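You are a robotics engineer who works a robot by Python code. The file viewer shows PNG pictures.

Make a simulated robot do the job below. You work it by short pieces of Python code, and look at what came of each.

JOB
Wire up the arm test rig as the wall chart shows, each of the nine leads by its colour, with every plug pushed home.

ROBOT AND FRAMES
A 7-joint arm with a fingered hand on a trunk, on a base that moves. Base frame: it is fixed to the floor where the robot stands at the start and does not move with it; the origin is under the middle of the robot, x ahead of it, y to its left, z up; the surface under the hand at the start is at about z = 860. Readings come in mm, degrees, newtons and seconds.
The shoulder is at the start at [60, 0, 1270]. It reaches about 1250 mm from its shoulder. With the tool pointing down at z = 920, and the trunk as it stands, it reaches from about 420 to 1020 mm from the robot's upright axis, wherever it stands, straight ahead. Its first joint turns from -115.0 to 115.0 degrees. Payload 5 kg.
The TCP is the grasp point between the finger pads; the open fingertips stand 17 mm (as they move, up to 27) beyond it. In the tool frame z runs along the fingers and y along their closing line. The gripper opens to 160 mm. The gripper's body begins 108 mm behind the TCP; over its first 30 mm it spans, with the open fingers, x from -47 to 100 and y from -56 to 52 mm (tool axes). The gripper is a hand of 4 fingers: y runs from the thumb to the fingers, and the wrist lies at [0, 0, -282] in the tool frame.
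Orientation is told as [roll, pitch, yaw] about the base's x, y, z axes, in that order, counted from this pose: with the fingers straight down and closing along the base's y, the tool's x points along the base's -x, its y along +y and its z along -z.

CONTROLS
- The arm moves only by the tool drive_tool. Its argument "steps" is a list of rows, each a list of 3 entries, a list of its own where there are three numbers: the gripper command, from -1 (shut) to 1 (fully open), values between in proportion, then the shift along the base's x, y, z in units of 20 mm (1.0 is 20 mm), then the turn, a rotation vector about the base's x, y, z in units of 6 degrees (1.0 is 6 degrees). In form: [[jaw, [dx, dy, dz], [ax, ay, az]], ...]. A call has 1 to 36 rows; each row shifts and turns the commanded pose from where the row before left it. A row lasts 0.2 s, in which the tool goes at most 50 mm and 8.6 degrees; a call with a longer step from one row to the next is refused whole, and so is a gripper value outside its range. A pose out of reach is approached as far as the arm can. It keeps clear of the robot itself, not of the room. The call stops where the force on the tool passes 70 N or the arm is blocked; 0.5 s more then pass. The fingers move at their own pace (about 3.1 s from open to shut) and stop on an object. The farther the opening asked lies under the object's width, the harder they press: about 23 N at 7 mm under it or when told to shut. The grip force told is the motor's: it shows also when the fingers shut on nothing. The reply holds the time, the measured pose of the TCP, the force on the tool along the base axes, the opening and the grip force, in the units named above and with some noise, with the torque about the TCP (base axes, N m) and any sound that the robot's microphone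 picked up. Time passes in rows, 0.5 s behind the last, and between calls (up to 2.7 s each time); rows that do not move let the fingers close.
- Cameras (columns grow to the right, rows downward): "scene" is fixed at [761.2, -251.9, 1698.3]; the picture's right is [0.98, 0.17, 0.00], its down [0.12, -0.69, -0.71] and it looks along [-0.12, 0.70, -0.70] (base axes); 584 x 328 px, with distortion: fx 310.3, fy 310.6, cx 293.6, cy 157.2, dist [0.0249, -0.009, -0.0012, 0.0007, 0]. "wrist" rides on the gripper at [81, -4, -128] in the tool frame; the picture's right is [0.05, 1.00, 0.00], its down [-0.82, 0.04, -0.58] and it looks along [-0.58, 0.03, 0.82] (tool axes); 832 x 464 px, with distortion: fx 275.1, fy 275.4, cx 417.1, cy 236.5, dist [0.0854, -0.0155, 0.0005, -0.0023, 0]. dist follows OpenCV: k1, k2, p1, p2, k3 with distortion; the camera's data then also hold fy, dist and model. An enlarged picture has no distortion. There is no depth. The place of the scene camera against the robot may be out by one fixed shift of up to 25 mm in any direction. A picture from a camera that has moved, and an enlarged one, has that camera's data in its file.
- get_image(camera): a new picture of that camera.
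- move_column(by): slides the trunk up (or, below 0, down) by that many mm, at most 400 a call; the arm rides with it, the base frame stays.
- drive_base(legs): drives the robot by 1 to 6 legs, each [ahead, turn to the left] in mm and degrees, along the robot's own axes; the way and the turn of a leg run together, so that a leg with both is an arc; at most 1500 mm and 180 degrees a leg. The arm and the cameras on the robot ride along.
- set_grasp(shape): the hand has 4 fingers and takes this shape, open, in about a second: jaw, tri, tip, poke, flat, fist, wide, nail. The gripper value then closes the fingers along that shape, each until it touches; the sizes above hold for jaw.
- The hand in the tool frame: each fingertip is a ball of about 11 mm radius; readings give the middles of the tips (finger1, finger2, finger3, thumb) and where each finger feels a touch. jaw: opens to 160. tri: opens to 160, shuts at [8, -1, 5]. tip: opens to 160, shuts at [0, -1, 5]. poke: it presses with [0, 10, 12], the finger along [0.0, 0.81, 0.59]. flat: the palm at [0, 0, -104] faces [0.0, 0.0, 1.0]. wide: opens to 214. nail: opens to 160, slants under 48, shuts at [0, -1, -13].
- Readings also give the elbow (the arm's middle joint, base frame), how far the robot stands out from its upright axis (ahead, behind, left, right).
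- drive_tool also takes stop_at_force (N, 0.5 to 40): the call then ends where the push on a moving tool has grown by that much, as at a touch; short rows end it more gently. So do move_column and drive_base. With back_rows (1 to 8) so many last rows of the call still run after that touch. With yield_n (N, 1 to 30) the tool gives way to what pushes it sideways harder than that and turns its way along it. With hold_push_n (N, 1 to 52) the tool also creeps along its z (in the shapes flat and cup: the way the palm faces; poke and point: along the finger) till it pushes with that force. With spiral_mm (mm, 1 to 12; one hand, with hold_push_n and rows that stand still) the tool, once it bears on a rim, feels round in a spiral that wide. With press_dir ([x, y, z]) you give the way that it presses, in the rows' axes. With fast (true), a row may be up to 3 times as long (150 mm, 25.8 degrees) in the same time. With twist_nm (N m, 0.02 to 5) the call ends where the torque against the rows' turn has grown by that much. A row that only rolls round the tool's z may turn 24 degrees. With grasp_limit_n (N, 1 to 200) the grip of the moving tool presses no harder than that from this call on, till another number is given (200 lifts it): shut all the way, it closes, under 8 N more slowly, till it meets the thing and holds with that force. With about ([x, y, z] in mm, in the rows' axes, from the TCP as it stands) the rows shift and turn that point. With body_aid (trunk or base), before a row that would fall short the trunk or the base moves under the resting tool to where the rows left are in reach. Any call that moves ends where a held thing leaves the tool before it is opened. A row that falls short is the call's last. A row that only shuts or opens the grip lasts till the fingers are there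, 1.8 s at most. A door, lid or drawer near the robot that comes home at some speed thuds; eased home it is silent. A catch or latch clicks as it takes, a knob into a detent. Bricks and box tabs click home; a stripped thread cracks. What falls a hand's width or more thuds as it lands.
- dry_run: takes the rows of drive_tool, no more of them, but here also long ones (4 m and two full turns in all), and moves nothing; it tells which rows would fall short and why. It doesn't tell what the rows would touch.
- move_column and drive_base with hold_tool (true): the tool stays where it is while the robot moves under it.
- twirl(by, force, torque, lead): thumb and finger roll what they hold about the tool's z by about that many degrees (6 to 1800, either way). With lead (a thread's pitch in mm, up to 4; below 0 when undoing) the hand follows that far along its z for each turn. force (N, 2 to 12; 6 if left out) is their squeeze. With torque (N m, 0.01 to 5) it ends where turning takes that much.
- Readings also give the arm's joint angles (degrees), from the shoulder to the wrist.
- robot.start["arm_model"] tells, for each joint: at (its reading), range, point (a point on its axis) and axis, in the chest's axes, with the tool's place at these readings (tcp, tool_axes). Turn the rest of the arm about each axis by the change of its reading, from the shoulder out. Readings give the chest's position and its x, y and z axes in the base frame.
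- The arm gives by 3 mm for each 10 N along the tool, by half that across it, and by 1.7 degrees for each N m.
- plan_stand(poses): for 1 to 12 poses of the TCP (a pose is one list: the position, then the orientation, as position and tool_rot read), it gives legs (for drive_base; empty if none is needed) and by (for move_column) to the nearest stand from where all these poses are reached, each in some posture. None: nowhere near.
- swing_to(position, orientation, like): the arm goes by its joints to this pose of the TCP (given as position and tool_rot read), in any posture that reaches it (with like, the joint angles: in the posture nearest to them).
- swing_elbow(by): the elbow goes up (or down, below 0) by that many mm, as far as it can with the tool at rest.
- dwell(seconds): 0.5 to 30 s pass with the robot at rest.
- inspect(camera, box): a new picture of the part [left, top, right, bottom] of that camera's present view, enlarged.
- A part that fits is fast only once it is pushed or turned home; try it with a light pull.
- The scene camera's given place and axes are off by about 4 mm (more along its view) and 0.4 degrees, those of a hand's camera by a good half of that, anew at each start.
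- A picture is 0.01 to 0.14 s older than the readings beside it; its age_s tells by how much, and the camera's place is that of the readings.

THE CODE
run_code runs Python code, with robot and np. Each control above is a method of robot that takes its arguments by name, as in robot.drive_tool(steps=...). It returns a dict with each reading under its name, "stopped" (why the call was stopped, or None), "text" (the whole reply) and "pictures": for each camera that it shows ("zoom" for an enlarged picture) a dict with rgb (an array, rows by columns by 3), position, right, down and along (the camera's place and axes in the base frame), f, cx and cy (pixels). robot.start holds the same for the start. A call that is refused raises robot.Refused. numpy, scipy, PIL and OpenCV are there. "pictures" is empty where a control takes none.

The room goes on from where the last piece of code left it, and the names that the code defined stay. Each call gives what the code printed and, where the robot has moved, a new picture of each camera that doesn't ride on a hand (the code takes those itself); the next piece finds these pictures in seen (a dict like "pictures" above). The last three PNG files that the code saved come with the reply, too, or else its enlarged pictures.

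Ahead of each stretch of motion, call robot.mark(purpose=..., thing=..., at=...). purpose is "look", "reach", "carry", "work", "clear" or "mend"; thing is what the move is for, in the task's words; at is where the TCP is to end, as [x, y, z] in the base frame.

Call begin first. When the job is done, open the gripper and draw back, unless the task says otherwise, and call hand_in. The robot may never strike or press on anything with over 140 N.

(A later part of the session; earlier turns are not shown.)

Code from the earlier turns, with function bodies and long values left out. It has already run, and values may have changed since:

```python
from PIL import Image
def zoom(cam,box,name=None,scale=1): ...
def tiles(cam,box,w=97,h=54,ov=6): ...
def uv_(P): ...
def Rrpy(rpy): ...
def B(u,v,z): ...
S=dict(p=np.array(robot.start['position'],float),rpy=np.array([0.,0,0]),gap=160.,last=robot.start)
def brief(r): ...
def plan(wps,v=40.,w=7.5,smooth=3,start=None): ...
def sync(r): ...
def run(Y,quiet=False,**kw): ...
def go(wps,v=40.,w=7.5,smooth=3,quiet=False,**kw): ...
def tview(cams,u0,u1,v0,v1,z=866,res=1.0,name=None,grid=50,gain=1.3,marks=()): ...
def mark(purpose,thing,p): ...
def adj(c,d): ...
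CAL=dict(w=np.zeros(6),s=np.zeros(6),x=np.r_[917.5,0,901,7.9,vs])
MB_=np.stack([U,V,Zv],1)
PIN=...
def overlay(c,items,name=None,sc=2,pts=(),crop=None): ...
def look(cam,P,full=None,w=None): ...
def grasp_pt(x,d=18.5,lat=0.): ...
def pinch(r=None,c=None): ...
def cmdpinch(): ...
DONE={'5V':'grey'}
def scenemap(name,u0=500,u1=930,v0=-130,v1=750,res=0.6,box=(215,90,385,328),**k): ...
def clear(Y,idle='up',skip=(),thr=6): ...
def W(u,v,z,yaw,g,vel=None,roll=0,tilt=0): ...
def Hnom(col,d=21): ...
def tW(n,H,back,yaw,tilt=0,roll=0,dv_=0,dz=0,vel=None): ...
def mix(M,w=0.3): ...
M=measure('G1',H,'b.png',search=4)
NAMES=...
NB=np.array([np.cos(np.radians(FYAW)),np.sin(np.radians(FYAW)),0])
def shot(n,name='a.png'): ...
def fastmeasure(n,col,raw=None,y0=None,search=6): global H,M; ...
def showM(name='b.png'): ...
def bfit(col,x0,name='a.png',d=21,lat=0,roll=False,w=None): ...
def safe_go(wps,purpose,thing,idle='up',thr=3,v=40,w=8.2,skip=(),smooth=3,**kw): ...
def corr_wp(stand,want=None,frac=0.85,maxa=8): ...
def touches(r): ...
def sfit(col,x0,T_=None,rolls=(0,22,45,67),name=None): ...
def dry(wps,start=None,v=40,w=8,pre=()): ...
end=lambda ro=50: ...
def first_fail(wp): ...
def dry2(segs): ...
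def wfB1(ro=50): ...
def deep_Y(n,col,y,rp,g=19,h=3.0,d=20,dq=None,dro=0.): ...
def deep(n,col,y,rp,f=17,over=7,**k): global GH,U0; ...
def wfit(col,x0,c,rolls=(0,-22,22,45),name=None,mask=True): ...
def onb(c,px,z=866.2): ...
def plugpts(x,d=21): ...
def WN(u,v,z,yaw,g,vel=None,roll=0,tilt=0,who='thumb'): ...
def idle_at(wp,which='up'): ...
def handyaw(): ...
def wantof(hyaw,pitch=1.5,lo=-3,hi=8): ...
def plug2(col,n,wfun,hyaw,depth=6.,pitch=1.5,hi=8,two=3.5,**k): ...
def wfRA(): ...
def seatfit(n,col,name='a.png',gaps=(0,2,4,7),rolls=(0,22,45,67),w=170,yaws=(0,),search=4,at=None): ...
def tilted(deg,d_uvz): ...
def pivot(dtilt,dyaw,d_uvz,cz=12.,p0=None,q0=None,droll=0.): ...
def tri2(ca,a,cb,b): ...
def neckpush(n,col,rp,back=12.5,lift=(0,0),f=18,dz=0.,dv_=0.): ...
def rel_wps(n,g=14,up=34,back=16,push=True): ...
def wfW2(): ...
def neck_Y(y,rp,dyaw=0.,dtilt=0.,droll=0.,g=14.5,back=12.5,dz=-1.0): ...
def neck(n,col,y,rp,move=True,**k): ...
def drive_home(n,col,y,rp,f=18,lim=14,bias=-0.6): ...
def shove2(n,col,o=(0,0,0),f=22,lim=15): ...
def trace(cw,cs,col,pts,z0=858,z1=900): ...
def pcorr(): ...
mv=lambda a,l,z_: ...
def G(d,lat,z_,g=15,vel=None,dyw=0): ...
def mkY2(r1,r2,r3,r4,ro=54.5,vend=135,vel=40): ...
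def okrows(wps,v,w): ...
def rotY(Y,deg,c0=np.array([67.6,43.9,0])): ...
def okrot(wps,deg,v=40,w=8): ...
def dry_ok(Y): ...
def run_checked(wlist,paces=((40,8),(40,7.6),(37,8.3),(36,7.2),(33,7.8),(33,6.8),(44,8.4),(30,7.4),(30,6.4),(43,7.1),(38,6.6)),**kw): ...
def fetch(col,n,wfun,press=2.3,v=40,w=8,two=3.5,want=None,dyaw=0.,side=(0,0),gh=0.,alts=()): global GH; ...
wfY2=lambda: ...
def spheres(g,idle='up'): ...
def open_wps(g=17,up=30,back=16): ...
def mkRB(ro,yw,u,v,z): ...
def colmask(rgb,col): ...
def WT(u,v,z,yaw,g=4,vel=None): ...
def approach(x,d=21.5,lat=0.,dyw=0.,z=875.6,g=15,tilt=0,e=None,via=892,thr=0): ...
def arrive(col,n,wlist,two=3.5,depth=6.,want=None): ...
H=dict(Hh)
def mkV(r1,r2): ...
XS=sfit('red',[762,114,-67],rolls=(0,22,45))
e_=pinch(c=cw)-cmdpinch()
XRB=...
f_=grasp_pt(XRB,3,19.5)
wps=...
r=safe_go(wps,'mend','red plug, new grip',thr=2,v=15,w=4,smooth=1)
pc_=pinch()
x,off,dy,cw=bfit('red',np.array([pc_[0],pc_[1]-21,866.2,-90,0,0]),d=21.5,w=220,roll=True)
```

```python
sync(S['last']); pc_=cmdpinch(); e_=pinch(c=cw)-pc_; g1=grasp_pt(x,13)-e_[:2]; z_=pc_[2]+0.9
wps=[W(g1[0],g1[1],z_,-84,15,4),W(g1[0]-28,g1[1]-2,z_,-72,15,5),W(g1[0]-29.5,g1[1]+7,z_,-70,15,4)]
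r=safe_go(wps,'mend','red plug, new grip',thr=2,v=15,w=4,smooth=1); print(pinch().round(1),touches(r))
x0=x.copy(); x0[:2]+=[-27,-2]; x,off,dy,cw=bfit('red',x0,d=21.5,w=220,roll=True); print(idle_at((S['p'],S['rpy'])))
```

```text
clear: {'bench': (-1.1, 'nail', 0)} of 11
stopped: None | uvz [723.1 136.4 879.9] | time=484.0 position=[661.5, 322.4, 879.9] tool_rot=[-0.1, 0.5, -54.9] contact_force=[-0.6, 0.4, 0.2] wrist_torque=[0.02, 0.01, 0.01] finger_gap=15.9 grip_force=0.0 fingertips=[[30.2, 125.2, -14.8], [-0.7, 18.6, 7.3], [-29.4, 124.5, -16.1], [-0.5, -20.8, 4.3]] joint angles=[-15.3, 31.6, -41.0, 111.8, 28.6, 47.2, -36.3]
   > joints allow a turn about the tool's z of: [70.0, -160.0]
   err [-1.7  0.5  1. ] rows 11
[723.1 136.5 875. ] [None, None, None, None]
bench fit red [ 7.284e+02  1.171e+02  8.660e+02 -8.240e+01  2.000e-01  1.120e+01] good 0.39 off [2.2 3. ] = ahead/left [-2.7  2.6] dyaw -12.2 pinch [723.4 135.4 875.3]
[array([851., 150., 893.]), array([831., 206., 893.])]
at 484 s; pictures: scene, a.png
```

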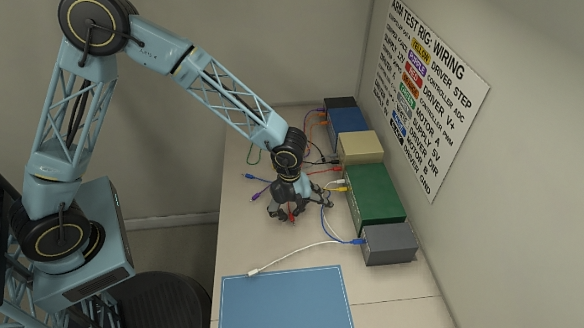

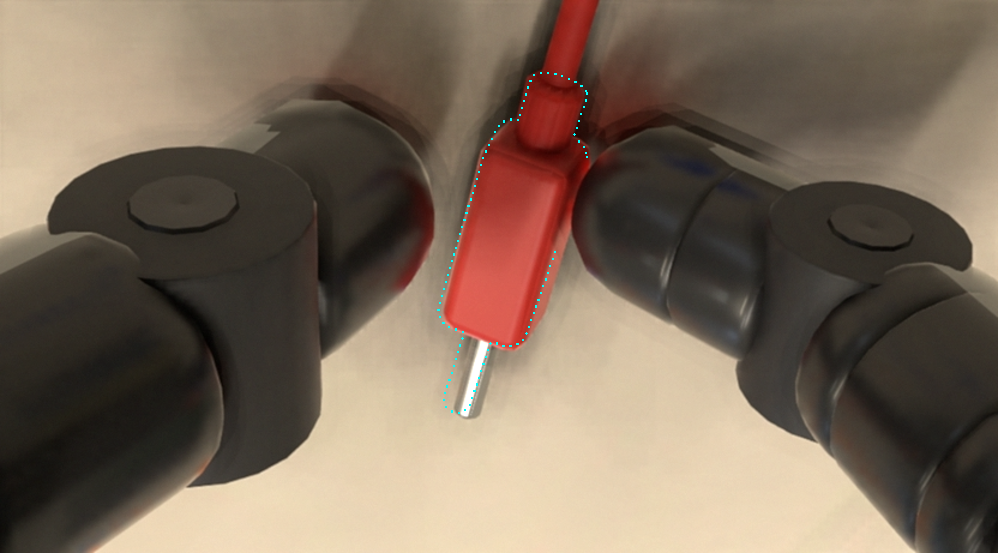

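```python
r=go([(S['p']+B(off[0]+0.8,off[1],-0.3),S['rpy']+[0,0,-10],15,2)],w=4,smooth=1); print(pinch().round(1),touches(r))
x,off,dy,cw=bfit('red',x,d=21.5,w=180,roll=True); print(idle_at((S['p'],S['rpy'])))
```

```text
stopped: None | uvz [726.2 139.  879. ] | time=485.1 position=[663.8, 325.7, 879.0] tool_rot=[-0.2, 0.3, -64.8] contact_force=[0.2, 0.0, 0.1] wrist_torque=[-0.02, 0.01, 0.0] finger_gap=15.9 grip_force=0.1 fingertips=[[30.2, 125.2, -14.8], [-0.7, 18.6, 7.3], [-29.4, 124.5, -16.1], [-0.5, -20.8, 4.3]] joint angles=[-17.8, 33.3, -44.3, 111.2, 31.2, 48.3, -28.3]
   > touch: [-, [-3.8, 16.7, 18.5], -, -]
   > joints allow a turn about the tool's z of: [60.0, -170.0]
   err [-1.5  0.1  0.4] rows 3
[726.2 139.  874.1] [None, [-3.8, 16.7, 18.5], None, None]
bench fit red [ 7.317e+02  1.183e+02  8.643e+02 -8.130e+01 -3.000e-01  2.000e+00] good 0.43 off [ 1.8 -0.7] = ahead/left [0.9 1.7] dyaw -1.3 pinch [726.6 140.2 874.2]
[array([855., 131., 893.]), array([845., 190., 893.])]
at 485 s; pictures: scene, a.png
```

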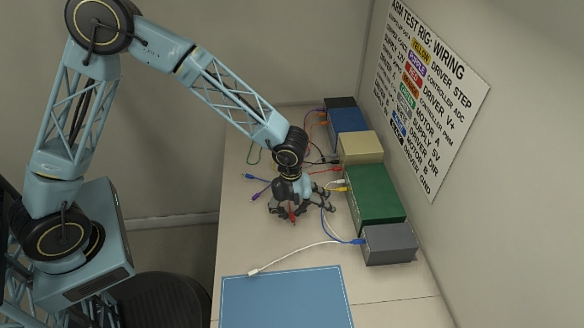

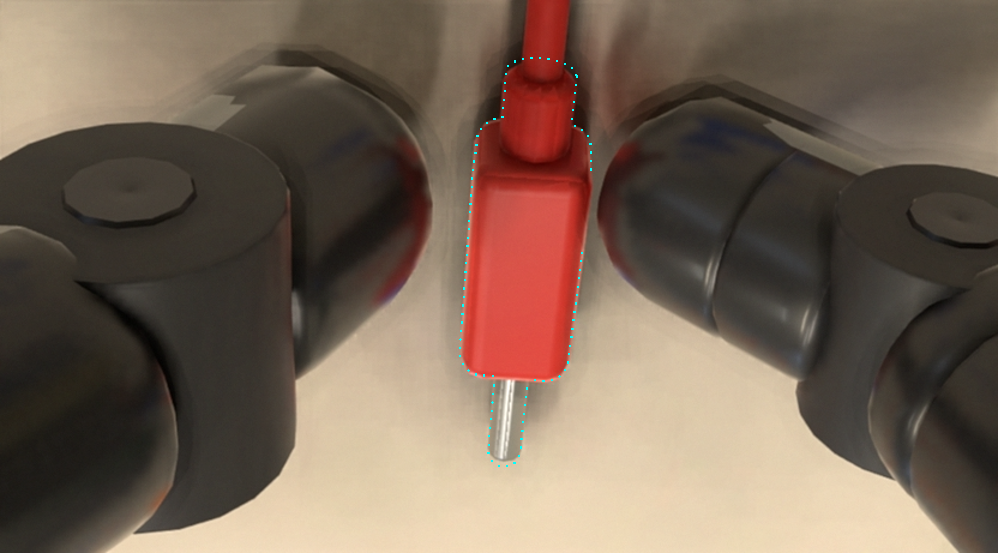

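```python
def lineup2(n,col,maxang=9.,tol=0.9,stand=2.6,want=None):
    for it in range(3):
        e=mix(M); w_=NB if want is None else want; ang=np.degrees(np.arccos(min(1,w_@M['ax'])))
        if np.hypot(e[1],e[2])<(tol if it else 1.2) and e[0]<(4.5 if it else 11) and ang<maxang+1: return True
        p,q=corr_wp(stand,w_,frac=0.6,maxa=8 if (ang>maxang and it==0) else 0)
        r=run(plan([(p,q,0)],v=4.0,w=4,smooth=1),quiet=True)
        if r['stopped'] or touches(r)[1] is None: brief(r); return False
        if not fastmeasure(n,col,y0=H['y'],search=4): print('MEASURE DOUBTFUL'); return False
    e=mix(M); return np.hypot(e[1],e[2])<1.6
def enter2(n,depth=3.8,f=3.6,lim=9):
    global U0
    e=mix(M); col=H['col']; r=S['last']; stand=min(1.8,e[0]-0.3)
    pa=S['p']+B(e[0]-stand,e[1]*0.8,e[2]*0.8); pb=pa+B(*(NB*(stand+depth))); U0=uv_(r['position'])[0]+e[0]
    mark('work',f'{col} plug into {NAMES[n]}',pb+B(PIN[col][0]-depth,0,0))
    r=run(plan([(pa,S['rpy'],0,2.5),(pb,S['rpy'],0,1.7)],smooth=1),stop_at_force=f,grasp_limit_n=lim,quiet=True)
    d=uv_(r['position'])[0]-U0; print('enter: t',r['time'],'stopped',r['stopped'] and r['stopped'][:60],'depth %.1f'%d,'force',uv_(r['contact_force']).round(1),'torque',r['wrist_torque'],'gap',r['finger_gap']); return d
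def plug3(col,n,wfun,alts=(),depth=3.8,want=None,maxang=9.,rolls=(45,60,90),yaws=(0,),**k):
    ok=fetch(col,n,wfun,two=99,alts=alts,**k) and lineup2(n,col,want=want,maxang=maxang)
    if ok: enter2(n,depth)
    if 'h' in H: showM('b.png')
    brief(S['last'])
    if ok: return seatfit(n,col,gaps=(PIN[col][0]-5,PIN[col][0]-3,PIN[col][0]-1),rolls=rolls,yaws=yaws,search=5)
    shot(n); return None,None
H=Hnom('red',21.5); H['tip']=np.array([37.5,-0.6,-10.8]); GH=0.; ro=46
def mkV(r0,r1,r2): return [W(735,138,915,-76,0,22,roll=r0),W(775,130,942,-55,0,roll=r1),W(825,152,945,-8,0,roll=r2),tW('V+',H,12,1,tilt=0,roll=ro,dz=14,vel=24),tW('V+',H,8,1,tilt=0,roll=ro,vel=8)]
vs_=[lambda:mkV(8,24,42),lambda:mkV(4,12,30),lambda:mkV(12,36,46)]
for f_ in vs_: clear(plan(f_(),v=40,w=8,start=(S['p']+[0,0,18],S['rpy'],0.))[1:],'down',thr=8)
p,q,_=tW('V+',H,-4,1,tilt=0,roll=ro); clear([np.r_[p,q,12]],'down',thr=8)
y,rp=plug3('red','V+',vs_[0],alts=vs_[1:],press=2.8,dyaw=-1.0,side=tuple(off*0.7))
```

```text
clear: {} of 17
clear: {} of 17
clear: {} of 18
clear: {'driver': (1.0, 'thenar', 0)} of 1
lifted: t 487.1 stopped None gap 10.7 grip 9.2 [[30.9, 95.7, 3.7], [0.1, 12.6, 5.8], [-30.5, 95.4, 3.8], [-0.9, -17.5, 2.4]] [None, [-0.2, 4.6, 5.8], None, [0.0, -7.6, 5.1]]
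pace 40 8 17
carried: t 491.2 stopped None gap 10.4 grip 9.1 force [-0.5 -0.1 -0.7] [None, [0.0, 5.7, 6.2], None, [-0.3, -7.1, 5.2]] [[28.9, 95.5, 5.0], [0.1, 12.6, 5.8], [-30.5, 95.4, 3.8], [-0.9, -17.5, 2.4]]
in hand: d 22.3 lat -0.58 yaw -1.2 pitch 2.8 z -13.0 roll 2.5 good [0.52, 0.5, 0.25, 0.52, 0.27] tip [ 38.5  -1.4 -11.1]
ring [916.  168.3 901.2] R 7.70 score 65 | by ring [3.32 0.09 1.83] by plane [3.45 0.21 1.73] | axis yaw -1.9 pitch 0.8 | 0.79s
in hand: d 22.3 lat -0.58 yaw -1.3 pitch 2.7 z -13.0 roll 2.5 good [0.53] tip [ 38.5  -1.4 -11.2]
ring [916.  168.9 899.7] R 7.79 score 68 | by ring [ 3.14  0.21 -0.12] by plane [ 4.56  1.45 -1.23] | axis yaw -1.9 pitch 0.7 | 0.17s
in hand: d 22.3 lat -0.58 yaw -1.2 pitch 2.7 z -13.0 roll 2.4 good [0.53] tip [ 38.5  -1.4 -11.2]
ring [916.  170.4 900.8] R 7.76 score 58 | by ring [ 1.28 -1.85  0.75] by plane [ 2.39 -0.89 -0.12] | axis yaw -2.0 pitch 0.7 | 0.16s
in hand: d 22.3 lat -0.58 yaw -1.3 pitch 2.9 z -13.0 roll 2.5 good [0.53] tip [ 38.5  -1.4 -11.1]
ring [916.  169.1 900.6] R 7.72 score 68 | by ring [1.83 0.51 0.74] by plane [2.26 0.89 0.4 ] | axis yaw -2.1 pitch 0.8 | 0.21s
enter: t 494.2 stopped None depth 2.4 force [-0.4  0.1 -0.4] torque [0.01, 0.02, -0.02] gap 10.4
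stopped: None | uvz [878.9 160.7 908.9] | time=494.2 position=[805.4, 386.9, 908.9] tool_rot=[46.2, 0.2, 16.9] contact_force=[-0.4, 0.0, -0.4] wrist_torque=[0.01, 0.02, -0.02] finger_gap=10.4 grip_force=9.0 fingertips=[[28.9, 95.5, 5.0], [0.1, 12.6, 5.8], [-30.5, 95.4, 3.8], [-0.9, -17.5, 2.4]] joint angles=[25.4, 44.8, -10.3, 85.8, 56.0, 72.9, -128.7]
   > touch: [-, [0.5, 5.8, 5.8], -, [0.2, -6.9, 4.2]]
   > joints allow a turn about the tool's z of: [310.0, -20.0]
seat V+ ring [916.  170.  899.5] 66 | gap 14.9 yaw -0.6 pitch 0.7 roll 51 good 0.47 | rear - pinch [-4.3  5.7 -6.4]
at 494 s; pictures: scene, b.png, a.png
```

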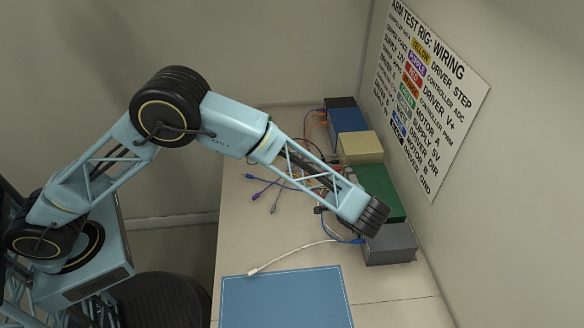

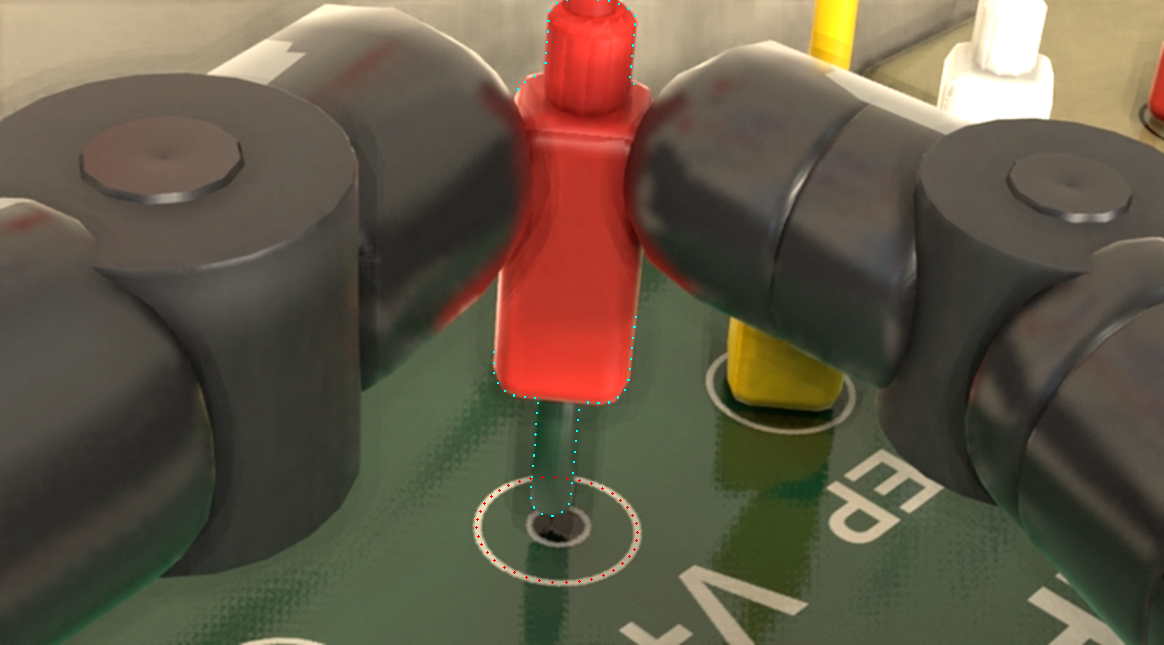

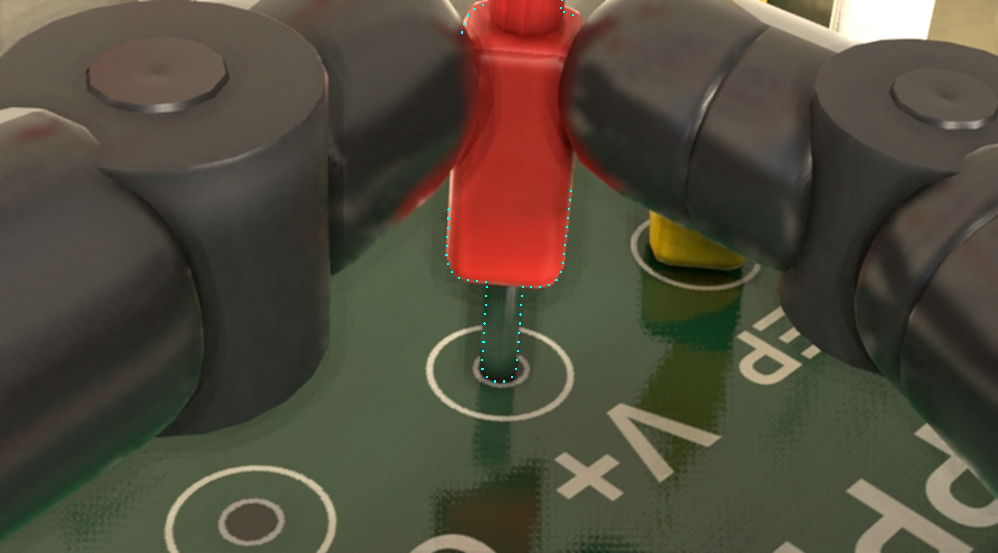

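```python
print(S['p'],S['rpy'],S['gap'],S['last']['position'])
y,rp=seatfit('V+','red',gaps=(11,13,15),rolls=(45,60,90),search=5)
p,q=pivot(2,0,[2.2,0,0])
Y=plan([(p,q,0,1.2)],smooth=1,w=2)
clear(Y,'down',thr=10)
f=robot.get_image(camera='wrist')['pictures']['wrist']; Image.fromarray(f['rgb']).save('b.png')
```

```text
[805.02444144 386.46470799 909.56594565] [46.   0.  16.9] 0.0 [805.4, 386.9, 908.9]
seat V+ ring [916.  170.  899.5] 65 | gap 14.8 yaw -1.1 pitch 0.6 roll 50 good 0.48 | rear - pinch [-4.2  6.  -6.4]
clear: {'driver': (5.2, 'thenar', 0)} of 3
at 494 s; pictures: a.png, b.png
```

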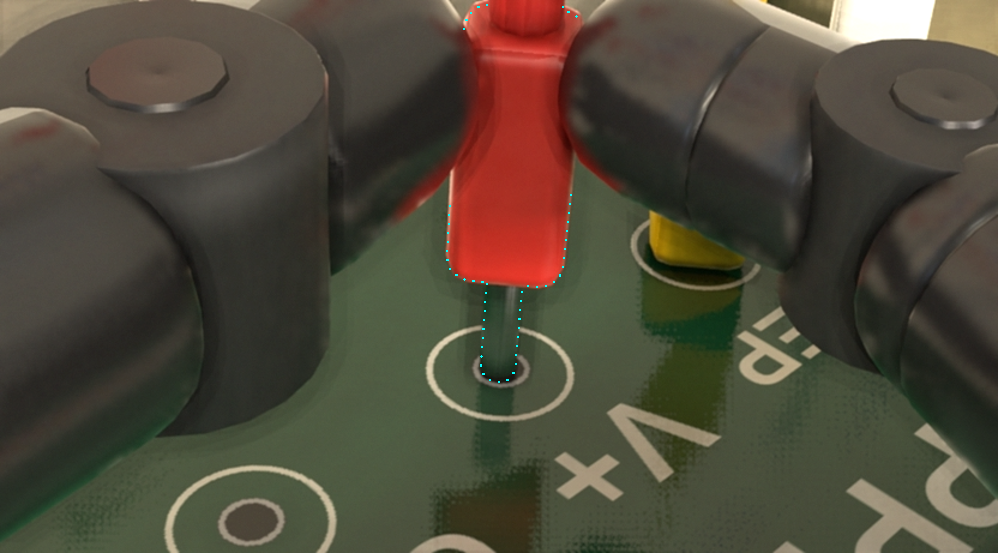

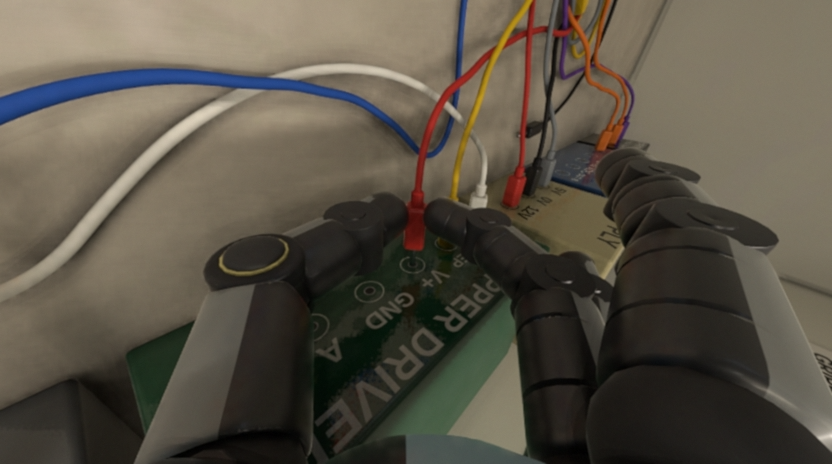

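```python
p,q=pivot(0,0,NB*2.2)
mark('work','red plug into DRIVER V+',p+B(12,0,0))
r=run(plan([(p,q,0,1.1)],smooth=1,w=2),stop_at_force=2.6,grasp_limit_n=9)
y,rp=seatfit('V+','red',gaps=(11,13,15),rolls=(45,60,90),search=5)
```

```text
stopped: None | uvz [881.5 159.9 908.9] | time=494.9 position=[808.1, 386.8, 908.9] tool_rot=[46.2, 0.2, 16.9] contact_force=[-2.3, -0.5, 0.5] wrist_torque=[0.01, -0.08, -0.01] finger_gap=10.4 grip_force=8.8 fingertips=[[28.9, 95.5, 5.0], [0.1, 12.6, 5.8], [-30.5, 95.4, 3.8], [-0.9, -17.5, 2.4]] joint angles=[25.4, 45.0, -10.2, 85.3, 56.0, 73.0, -128.5]
   > touch: [-, [-0.4, 4.7, 5.8], -, [0.4, -7.0, 6.0]]
   > joints allow a turn about the tool's z of: [310.0, -20.0]
   err [ 1.  -0.3 -0.7] rows 2
seat V+ ring [916.  168.9 901.5] 68 | gap 12.4 yaw -0.1 pitch 0.6 roll 50 good 0.51 | rear - pinch [-5.8  4.2 -4.9]
at 495 s; pictures: scene, a.png
```

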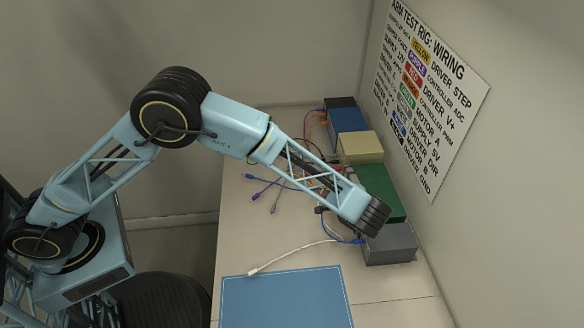

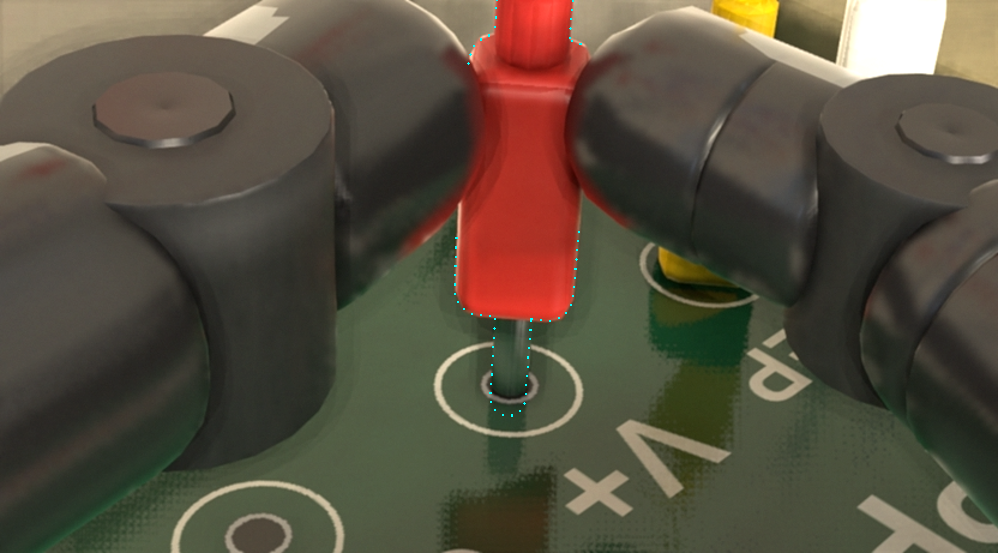

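```python
rp2=np.array([-5.3,4.9,-5.5])
for dt in (6,8,10):
    p_,q_=pivot(dt,0,[0,0,0]); Y=deep_Y('V+','red',y,rp2,g=18,h=2.5,d=21,dq=q_); Y2=np.vstack([Y,np.r_[Y[-1,:3]+B(*(NB*y[0])),Y[-1,3:]]]); print(dt,clear(Y2[1:],'both',thr=8))
```

```text
deep shift [ 1.   3.6 -3.4]
clear: {'driver': (1.5, 'thenar', 6), 'plug STEP': (6.6, 'nail', 3)} of 7
6 {'driver': (1.5, 'thenar', 6), 'plug STEP': (6.6, 'nail', 3)}
deep shift [ 0.8  3.6 -3.4]
clear: {'driver': (2.9, 'thenar', 1), 'plug STEP': (6.3, 'nail', 3)} of 7
8 {'driver': (2.9, 'thenar', 1), 'plug STEP': (6.3, 'nail', 3)}
deep shift [ 0.5  3.6 -3.4]
clear: {'driver': (2.9, 'thenar', 1), 'plug STEP': (6.1, 'nail', 3)} of 7
10 {'driver': (2.9, 'thenar', 1), 'plug STEP': (6.1, 'nail', 3)}
at 495 s; pictures: none, as the robot has not moved
```

```python
p_,q_=pivot(8,0,[0,0,0])
ok=deep('V+','red',y,rp2,g=18,h=2.5,d=21,dq=q_,f=19,over=8.5)
print(ok); y2,rp3=seatfit('V+','red',gaps=(0,2,5,9),rolls=(45,60,90),search=5)
```

```text
deep shift [ 0.8  3.6 -3.4]
clear: {'driver': (2.9, 'thenar', 1)} of 7
re-pinched 498.2 None gap 7.0 grip 19.6 [None, [0.4, 7.2, 6.1], None, [-0.7, -4.5, 3.3]] [-0.9  0.2 -0.1]
press: t 500.8 stopped stopped in row 10: the force on the tool changed b depth 16.1 force [-6.  -1.9  2.9] gap 7.3 [None, [-0.5, 7.8, 6.5], None, [0.3, -4.9, 3.3]] ['heard: snap']
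tug: moved -1.3 force [ 7.7 -0.7  1. ] []
True
seat V+ ring [916.  169.8 899.3] 18 | gap 0.8 yaw -2.3 pitch 0.9 roll 45 good 0.50 | rear - pinch [-6.   4.1 -3.3]
at 502 s; pictures: scene, a.png
```

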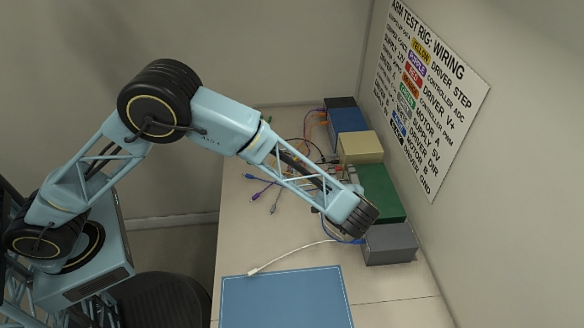

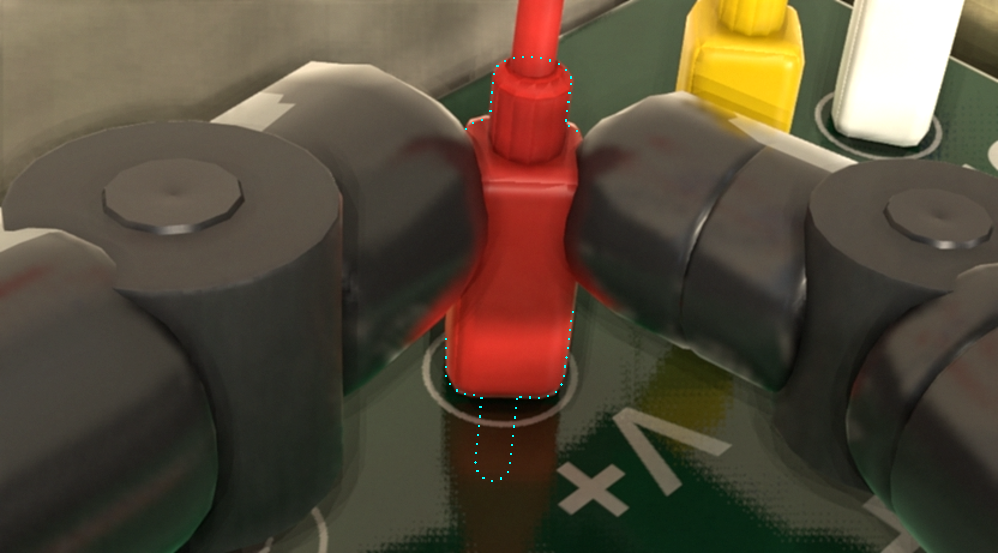

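```python
print(DONE)
T=scenemap('a.png',u0=540,u1=930,v0=60,v1=720,res=0.55)
```

```text
{'5V': 'grey', '0V': 'black', 'G1': 'purple', 'G2': 'orange', 'PWM': 'orange', 'MB': 'blue', '12V': 'red', 'DIR': 'white', 'STEP': 'yellow', 'V+': 'red'}
at 502 s; pictures: a.png
```

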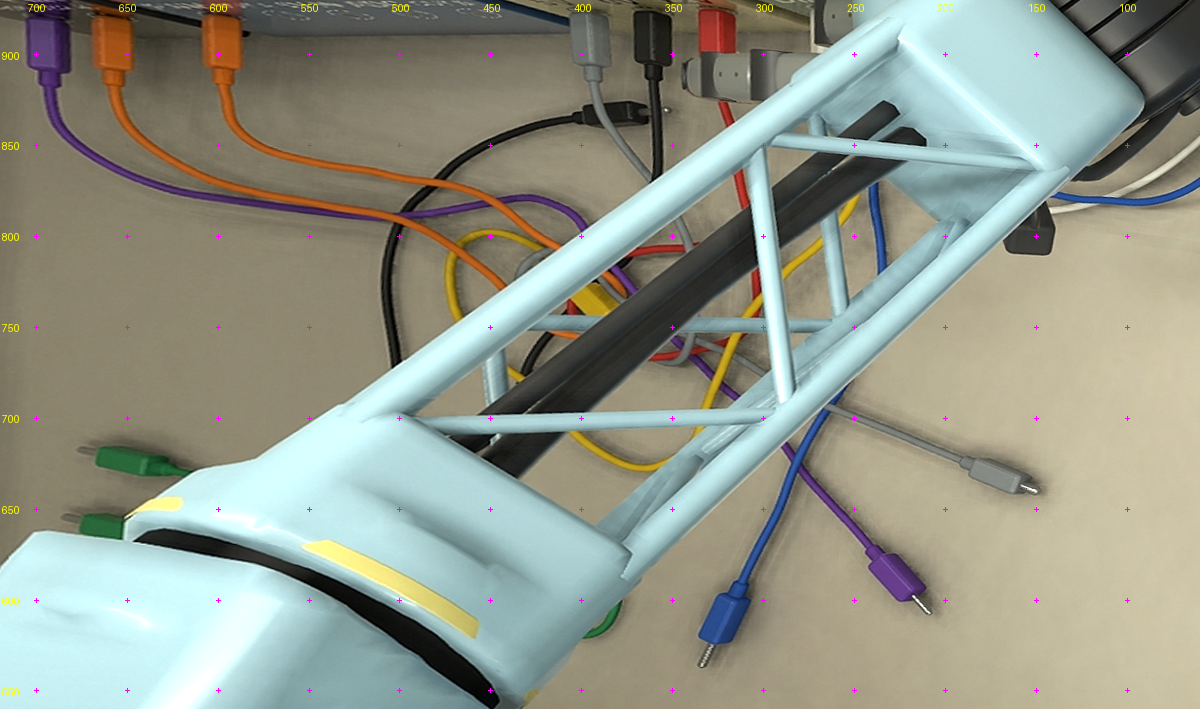

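```python
wps=open_wps(g=17,up=30,back=16)
print([uv_(w_[0]).round(0) for w_ in wps])
wps+= [W(820,190,975,0,15,roll=28,tilt=4),W(760,330,985,0,10,roll=6),W(718,470,945,0,6,25)]
Y=plan(wps,v=40,w=7.6); clear(Y[1:],'up',thr=12); print(len(Y),dry_ok(Y) if len(Y)<=37 else 'long')
```

```text
[array([892., 163., 907.]), array([889., 156., 913.]), array([873., 142., 927.])]
clear: {'driver': (7.2, 'thenar', 0), 'plug STEP': (8.0, 'nail', 1), 'plug V+': (-6.4, 'thumb', 0)} of 19
20 True
at 502 s; pictures: scene
```

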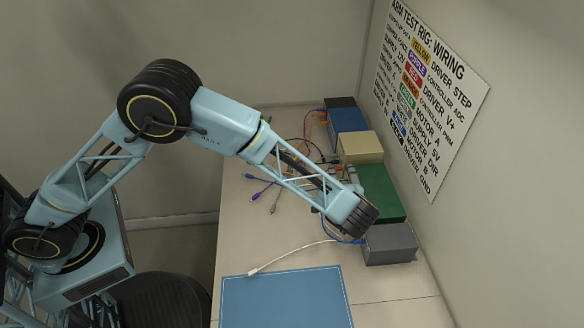

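```python
mark('clear','red plug in DRIVER V+',wps[2][0])
r=run(Y[:7],quiet=True)
mark('reach','black lead, to draw its plug out from under the others',wps[-1][0])
r=run(Y[6:])
f=robot.get_image(camera='wrist')['pictures']['wrist']; Image.fromarray(f['rgb']).save('b.png')
cw=adj(f,CAL['w']); cw['raw']=f
TW=[adj(t,CAL['w']) for t in tiles('wrist',(120,0,720,464))] if False else None
```

```text
stopped: None | uvz [717.8 470.1 947.3] | time=508.7 position=[568.3, 642.8, 947.3] tool_rot=[0.2, 0.2, 15.4] contact_force=[-0.6, 0.1, 0.1] wrist_torque=[-0.01, 0.04, -0.01] finger_gap=7.4 grip_force=0.1 fingertips=[[30.3, 123.1, -14.9], [-0.5, 14.2, 6.1], [-29.6, 124.9, -14.5], [0.2, -16.3, 4.3]] joint angles=[-25.9, 34.5, -22.5, 89.2, 15.0, 59.3, -65.8]
   > joints allow a turn about the tool's z of: [0.0, -140.0]
   err [-0.2 -0.  -2.6] rows 13
at 509 s; pictures: scene, b.png
```

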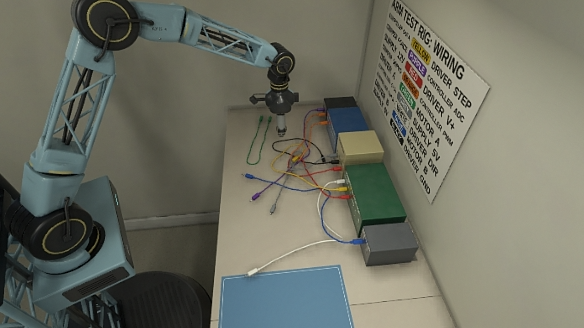

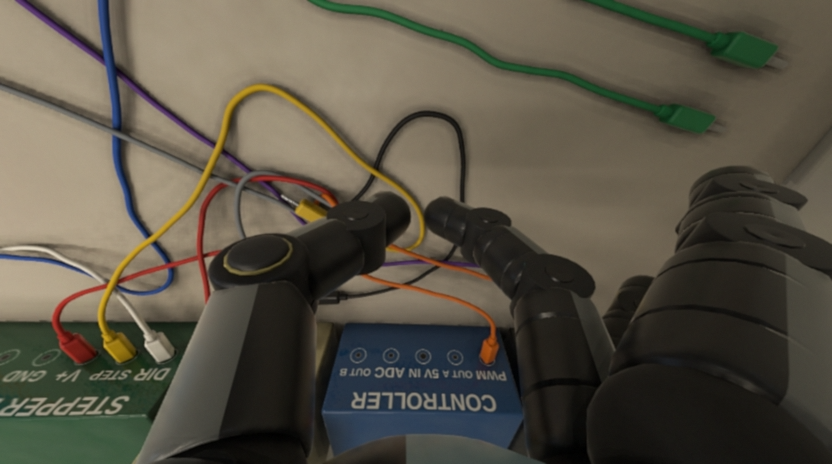

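```python
T=scenemap('a.png',u0=520,u1=930,v0=40,v1=720,res=0.55)
tview(T,660,900,270,560,866,0.25,'b.png',grid=20)
z=zoom('wrist',[180,60,560,320]); Image.fromarray(z['rgb']).save('c.png')
```

```text
at 509 s; pictures: a.png, b.png, c.png
```

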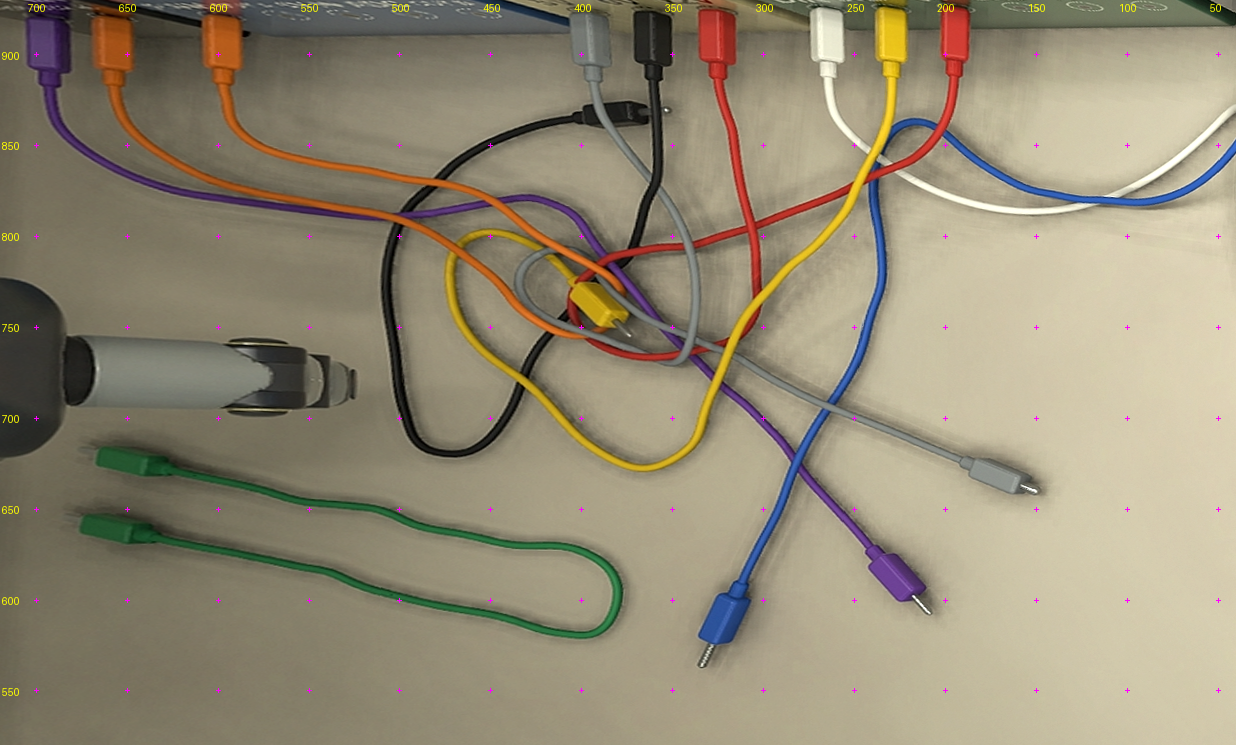

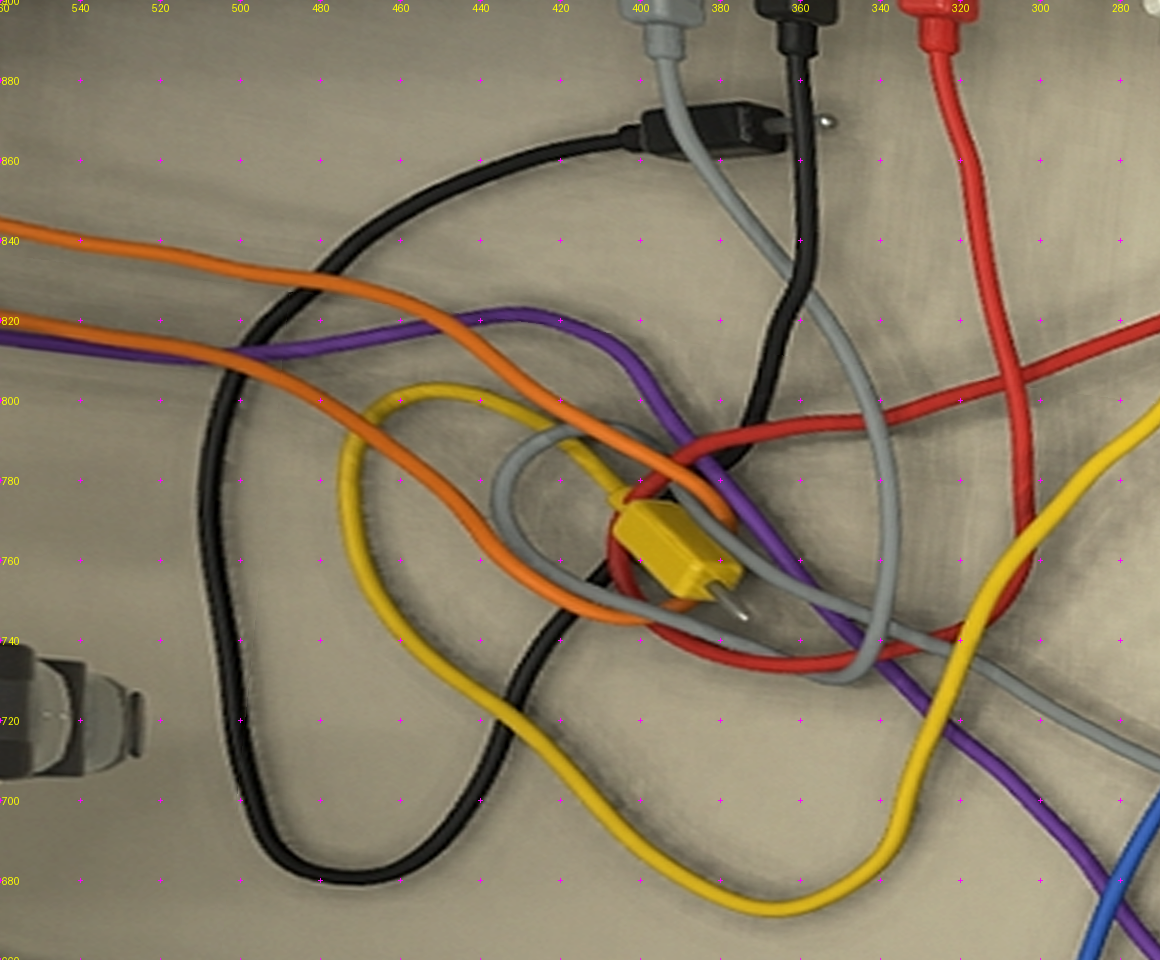

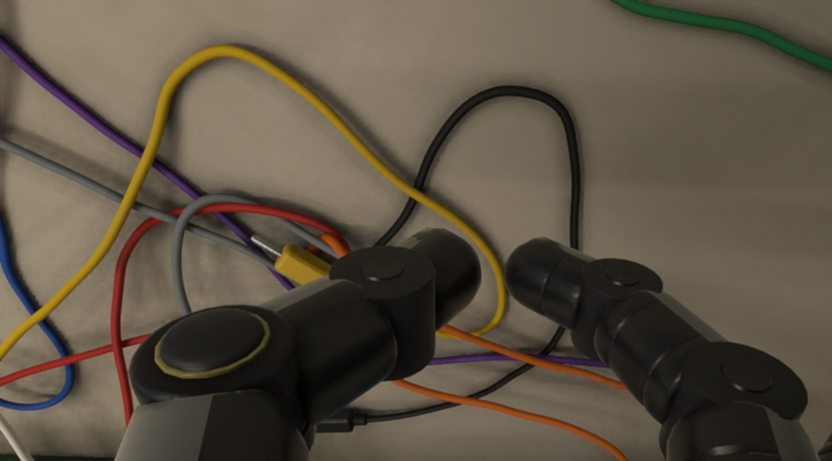

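```python
wps=[W(709,473,888,0,6,22),W(709,473,881,0,6,6)]
mark('reach','black lead, to draw its plug out from under the others',W(709,473,874,0,6)[0])
r=run(plan(wps,smooth=2),quiet=True)
r=run(plan([(S['p']+[0,0,-10],S['rpy'],6,3.0)],smooth=1),stop_at_force=2.5)
print(pinch().round(1))
f=robot.get_image(camera='wrist')['pictures']['wrist']; Image.fromarray(f['rgb']).save('b.png')
```

```text
stopped: stopped in row 4: the force on the tool changed by as much as was asked; the commanded pose now lies on the row's line, as far along as the tool got | uvz [705.8 471.9 879.4] | time=511.5 position=[556.3, 641.4, 879.4] tool_rot=[0.2, 0.2, 15.4] contact_force=[0.3, -0.1, 2.0] wrist_torque=[-0.05, -0.06, 0.02] finger_gap=5.8 grip_force=0.1 fingertips=[[30.3, 123.1, -14.9], [-0.5, 14.2, 6.1], [-29.6, 124.9, -14.5], [0.2, -16.3, 4.3]] joint angles=[-26.2, 38.0, -21.7, 93.1, 17.1, 52.3, -66.8]
   > touch: [-, -, -, [-2.8, -17.6, 19.2]]
   > joints allow a turn about the tool's z of: [0.0, -150.0]
   > stopped in row 4: the force on the tool changed by as much as was asked; the commanded pose now lies on the row's line, as far along as the tool got
   err [0. 0. 0.] rows 4
[705.8 471.9 874.5]
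at 511 s; pictures: scene, b.png
```

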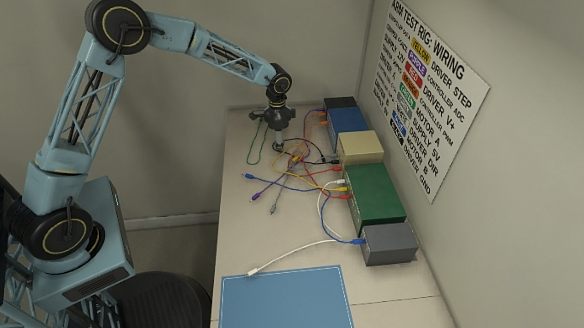

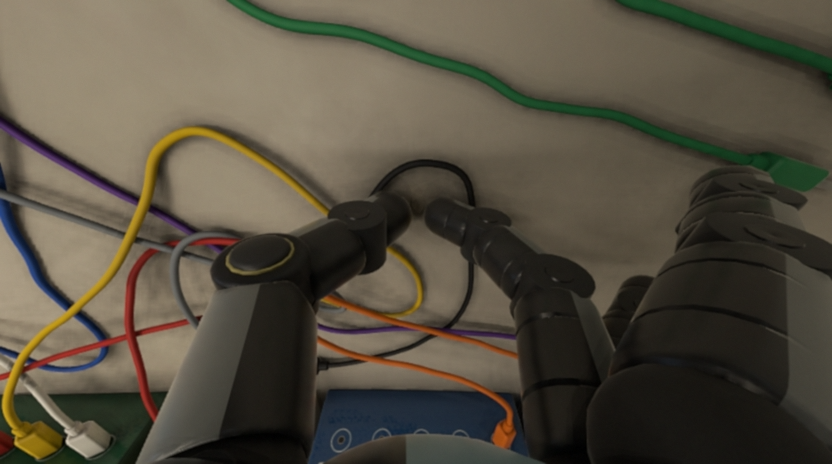

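```python
tgt=S['p']+B(-106,52,0)
mark('work','black lead, drawing its plug out from under the others',tgt)
Y=plan([(tgt,S['rpy'],6,7.0)],smooth=2)
r=run(Y,hold_push_n=1.5)
sync(r); print(pinch().round(1))
f=robot.get_image(camera='wrist')['pictures']['wrist']; Image.fromarray(f['rgb']).save('b.png')
T=scenemap('a.png',u0=520,u1=930,v0=40,v1=720,res=0.55)
```

```text
stopped: None | uvz [601.9 525.7 880.7] | time=515.6 position=[441.8, 665.9, 880.7] tool_rot=[0.2, 0.0, 15.2] contact_force=[1.6, 0.2, 3.3] wrist_torque=[0.0, -0.02, -0.02] finger_gap=7.2 grip_force=0.0 fingertips=[[30.3, 123.1, -14.9], [0.0, 12.8, 5.5], [-29.6, 124.9, -14.5], [0.2, -16.3, 4.3]] joint angles=[-28.8, 32.2, -11.5, 101.0, 8.6, 47.6, -51.7]
   > joints allow a turn about the tool's z of: [0.0, -180.0]
   err [1.5 2.3 1.3] rows 18
[601.9 525.7 875.8]
at 516 s; pictures: scene, b.png, a.png
```

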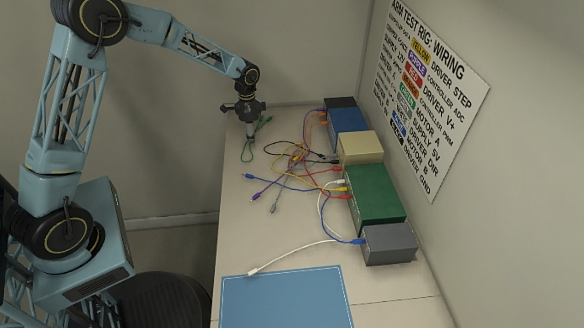

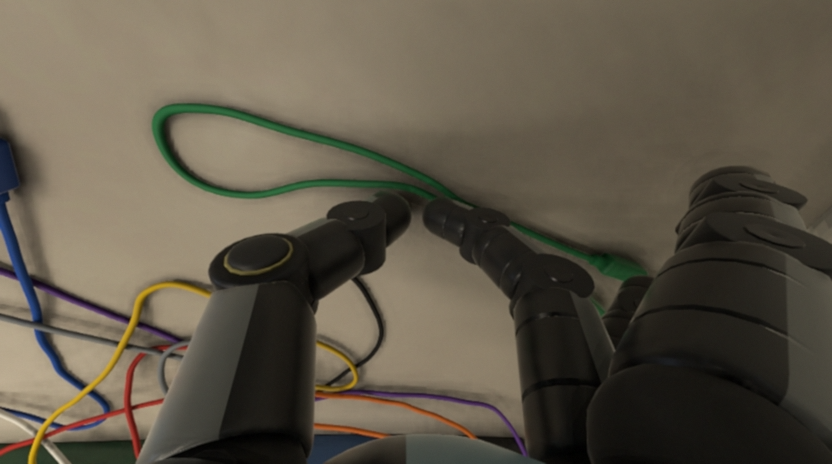

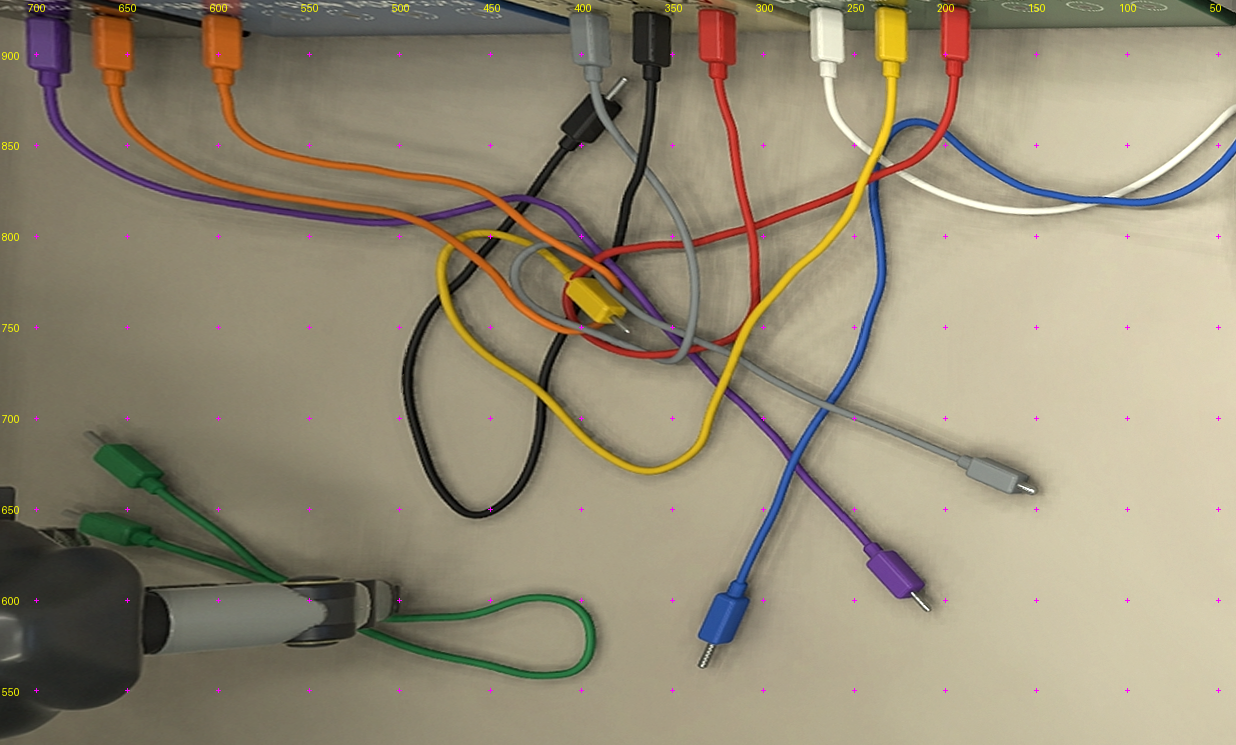

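```python
yw=60; ro=12; g=13
wps=[(S['p']+B(3,0,20),S['rpy'],8,12),WN(660,480,895,45,g,roll=9),WN(673,463,882,yw,g,14,roll=ro),WN(673,463,868,yw,g,7,roll=ro)]
Y=plan(wps,v=30,w=7.6); clear(Y[1:],'up',thr=12); print(len(Y),dry_ok(Y))
Y2=plan(wps+[WN(648,472,860.5,yw,g,roll=ro),WN(625,530,880,yw,g,roll=ro),WN(585,580,886,yw,g,roll=ro)],v=30,w=7.6); print(dry_ok(Y2)); clear(Y2[1:],'up',thr=8)
nm,sp=spheres(g,'up'); w_=WN(648,472,860.2,yw,g,roll=ro); P=(sp[:,:3]@Rrpy(w_[1]).T+w_[0])@MB_
for n_,p_,r_ in zip(nm,P,sp[:,3]):
    if p_[2]-r_<890: print(n_,p_.round(0),r_)
```

```text
clear: {'bench': (5.1, 'nail', 0)} of 14
15 True
True
clear: {'bench': (5.2, 'nail', 0)} of 19
finger [619. 489. 880.] 10.5
finger [616. 490. 889.] 11.0
finger [613. 492. 898.] 11.5
thumb [649. 471. 875.] 12.0
thumb [654. 469. 881.] 12.666666666666666
thumb [659. 466. 887.] 13.333333333333334
thumb [664. 463. 893.] 14.0
thumb [674. 457. 900.] 14.666666666666666
nail [649. 471. 861.] 1.2
nail [615. 491. 869.] 1.0
at 516 s; pictures: scene
```

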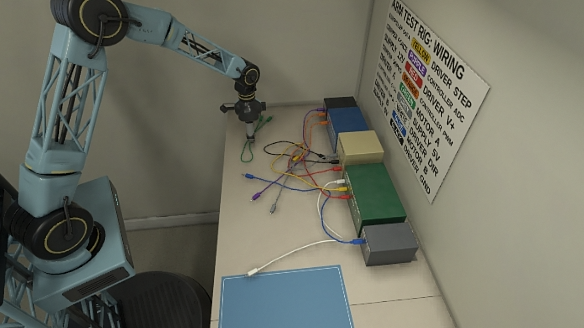

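```python
z=zoom('wrist',[340,160,500,250]); Image.fromarray(np.clip(z['rgb']*1.6,0,255).astype(np.uint8)).save('a.png')
c=look('scene',[600,520,875],w=50); Image.fromarray(np.clip(c['rgb']*1.5,0,255).astype(np.uint8)).save('b.png')
```

```text
at 516 s; pictures: a.png, b.png
```

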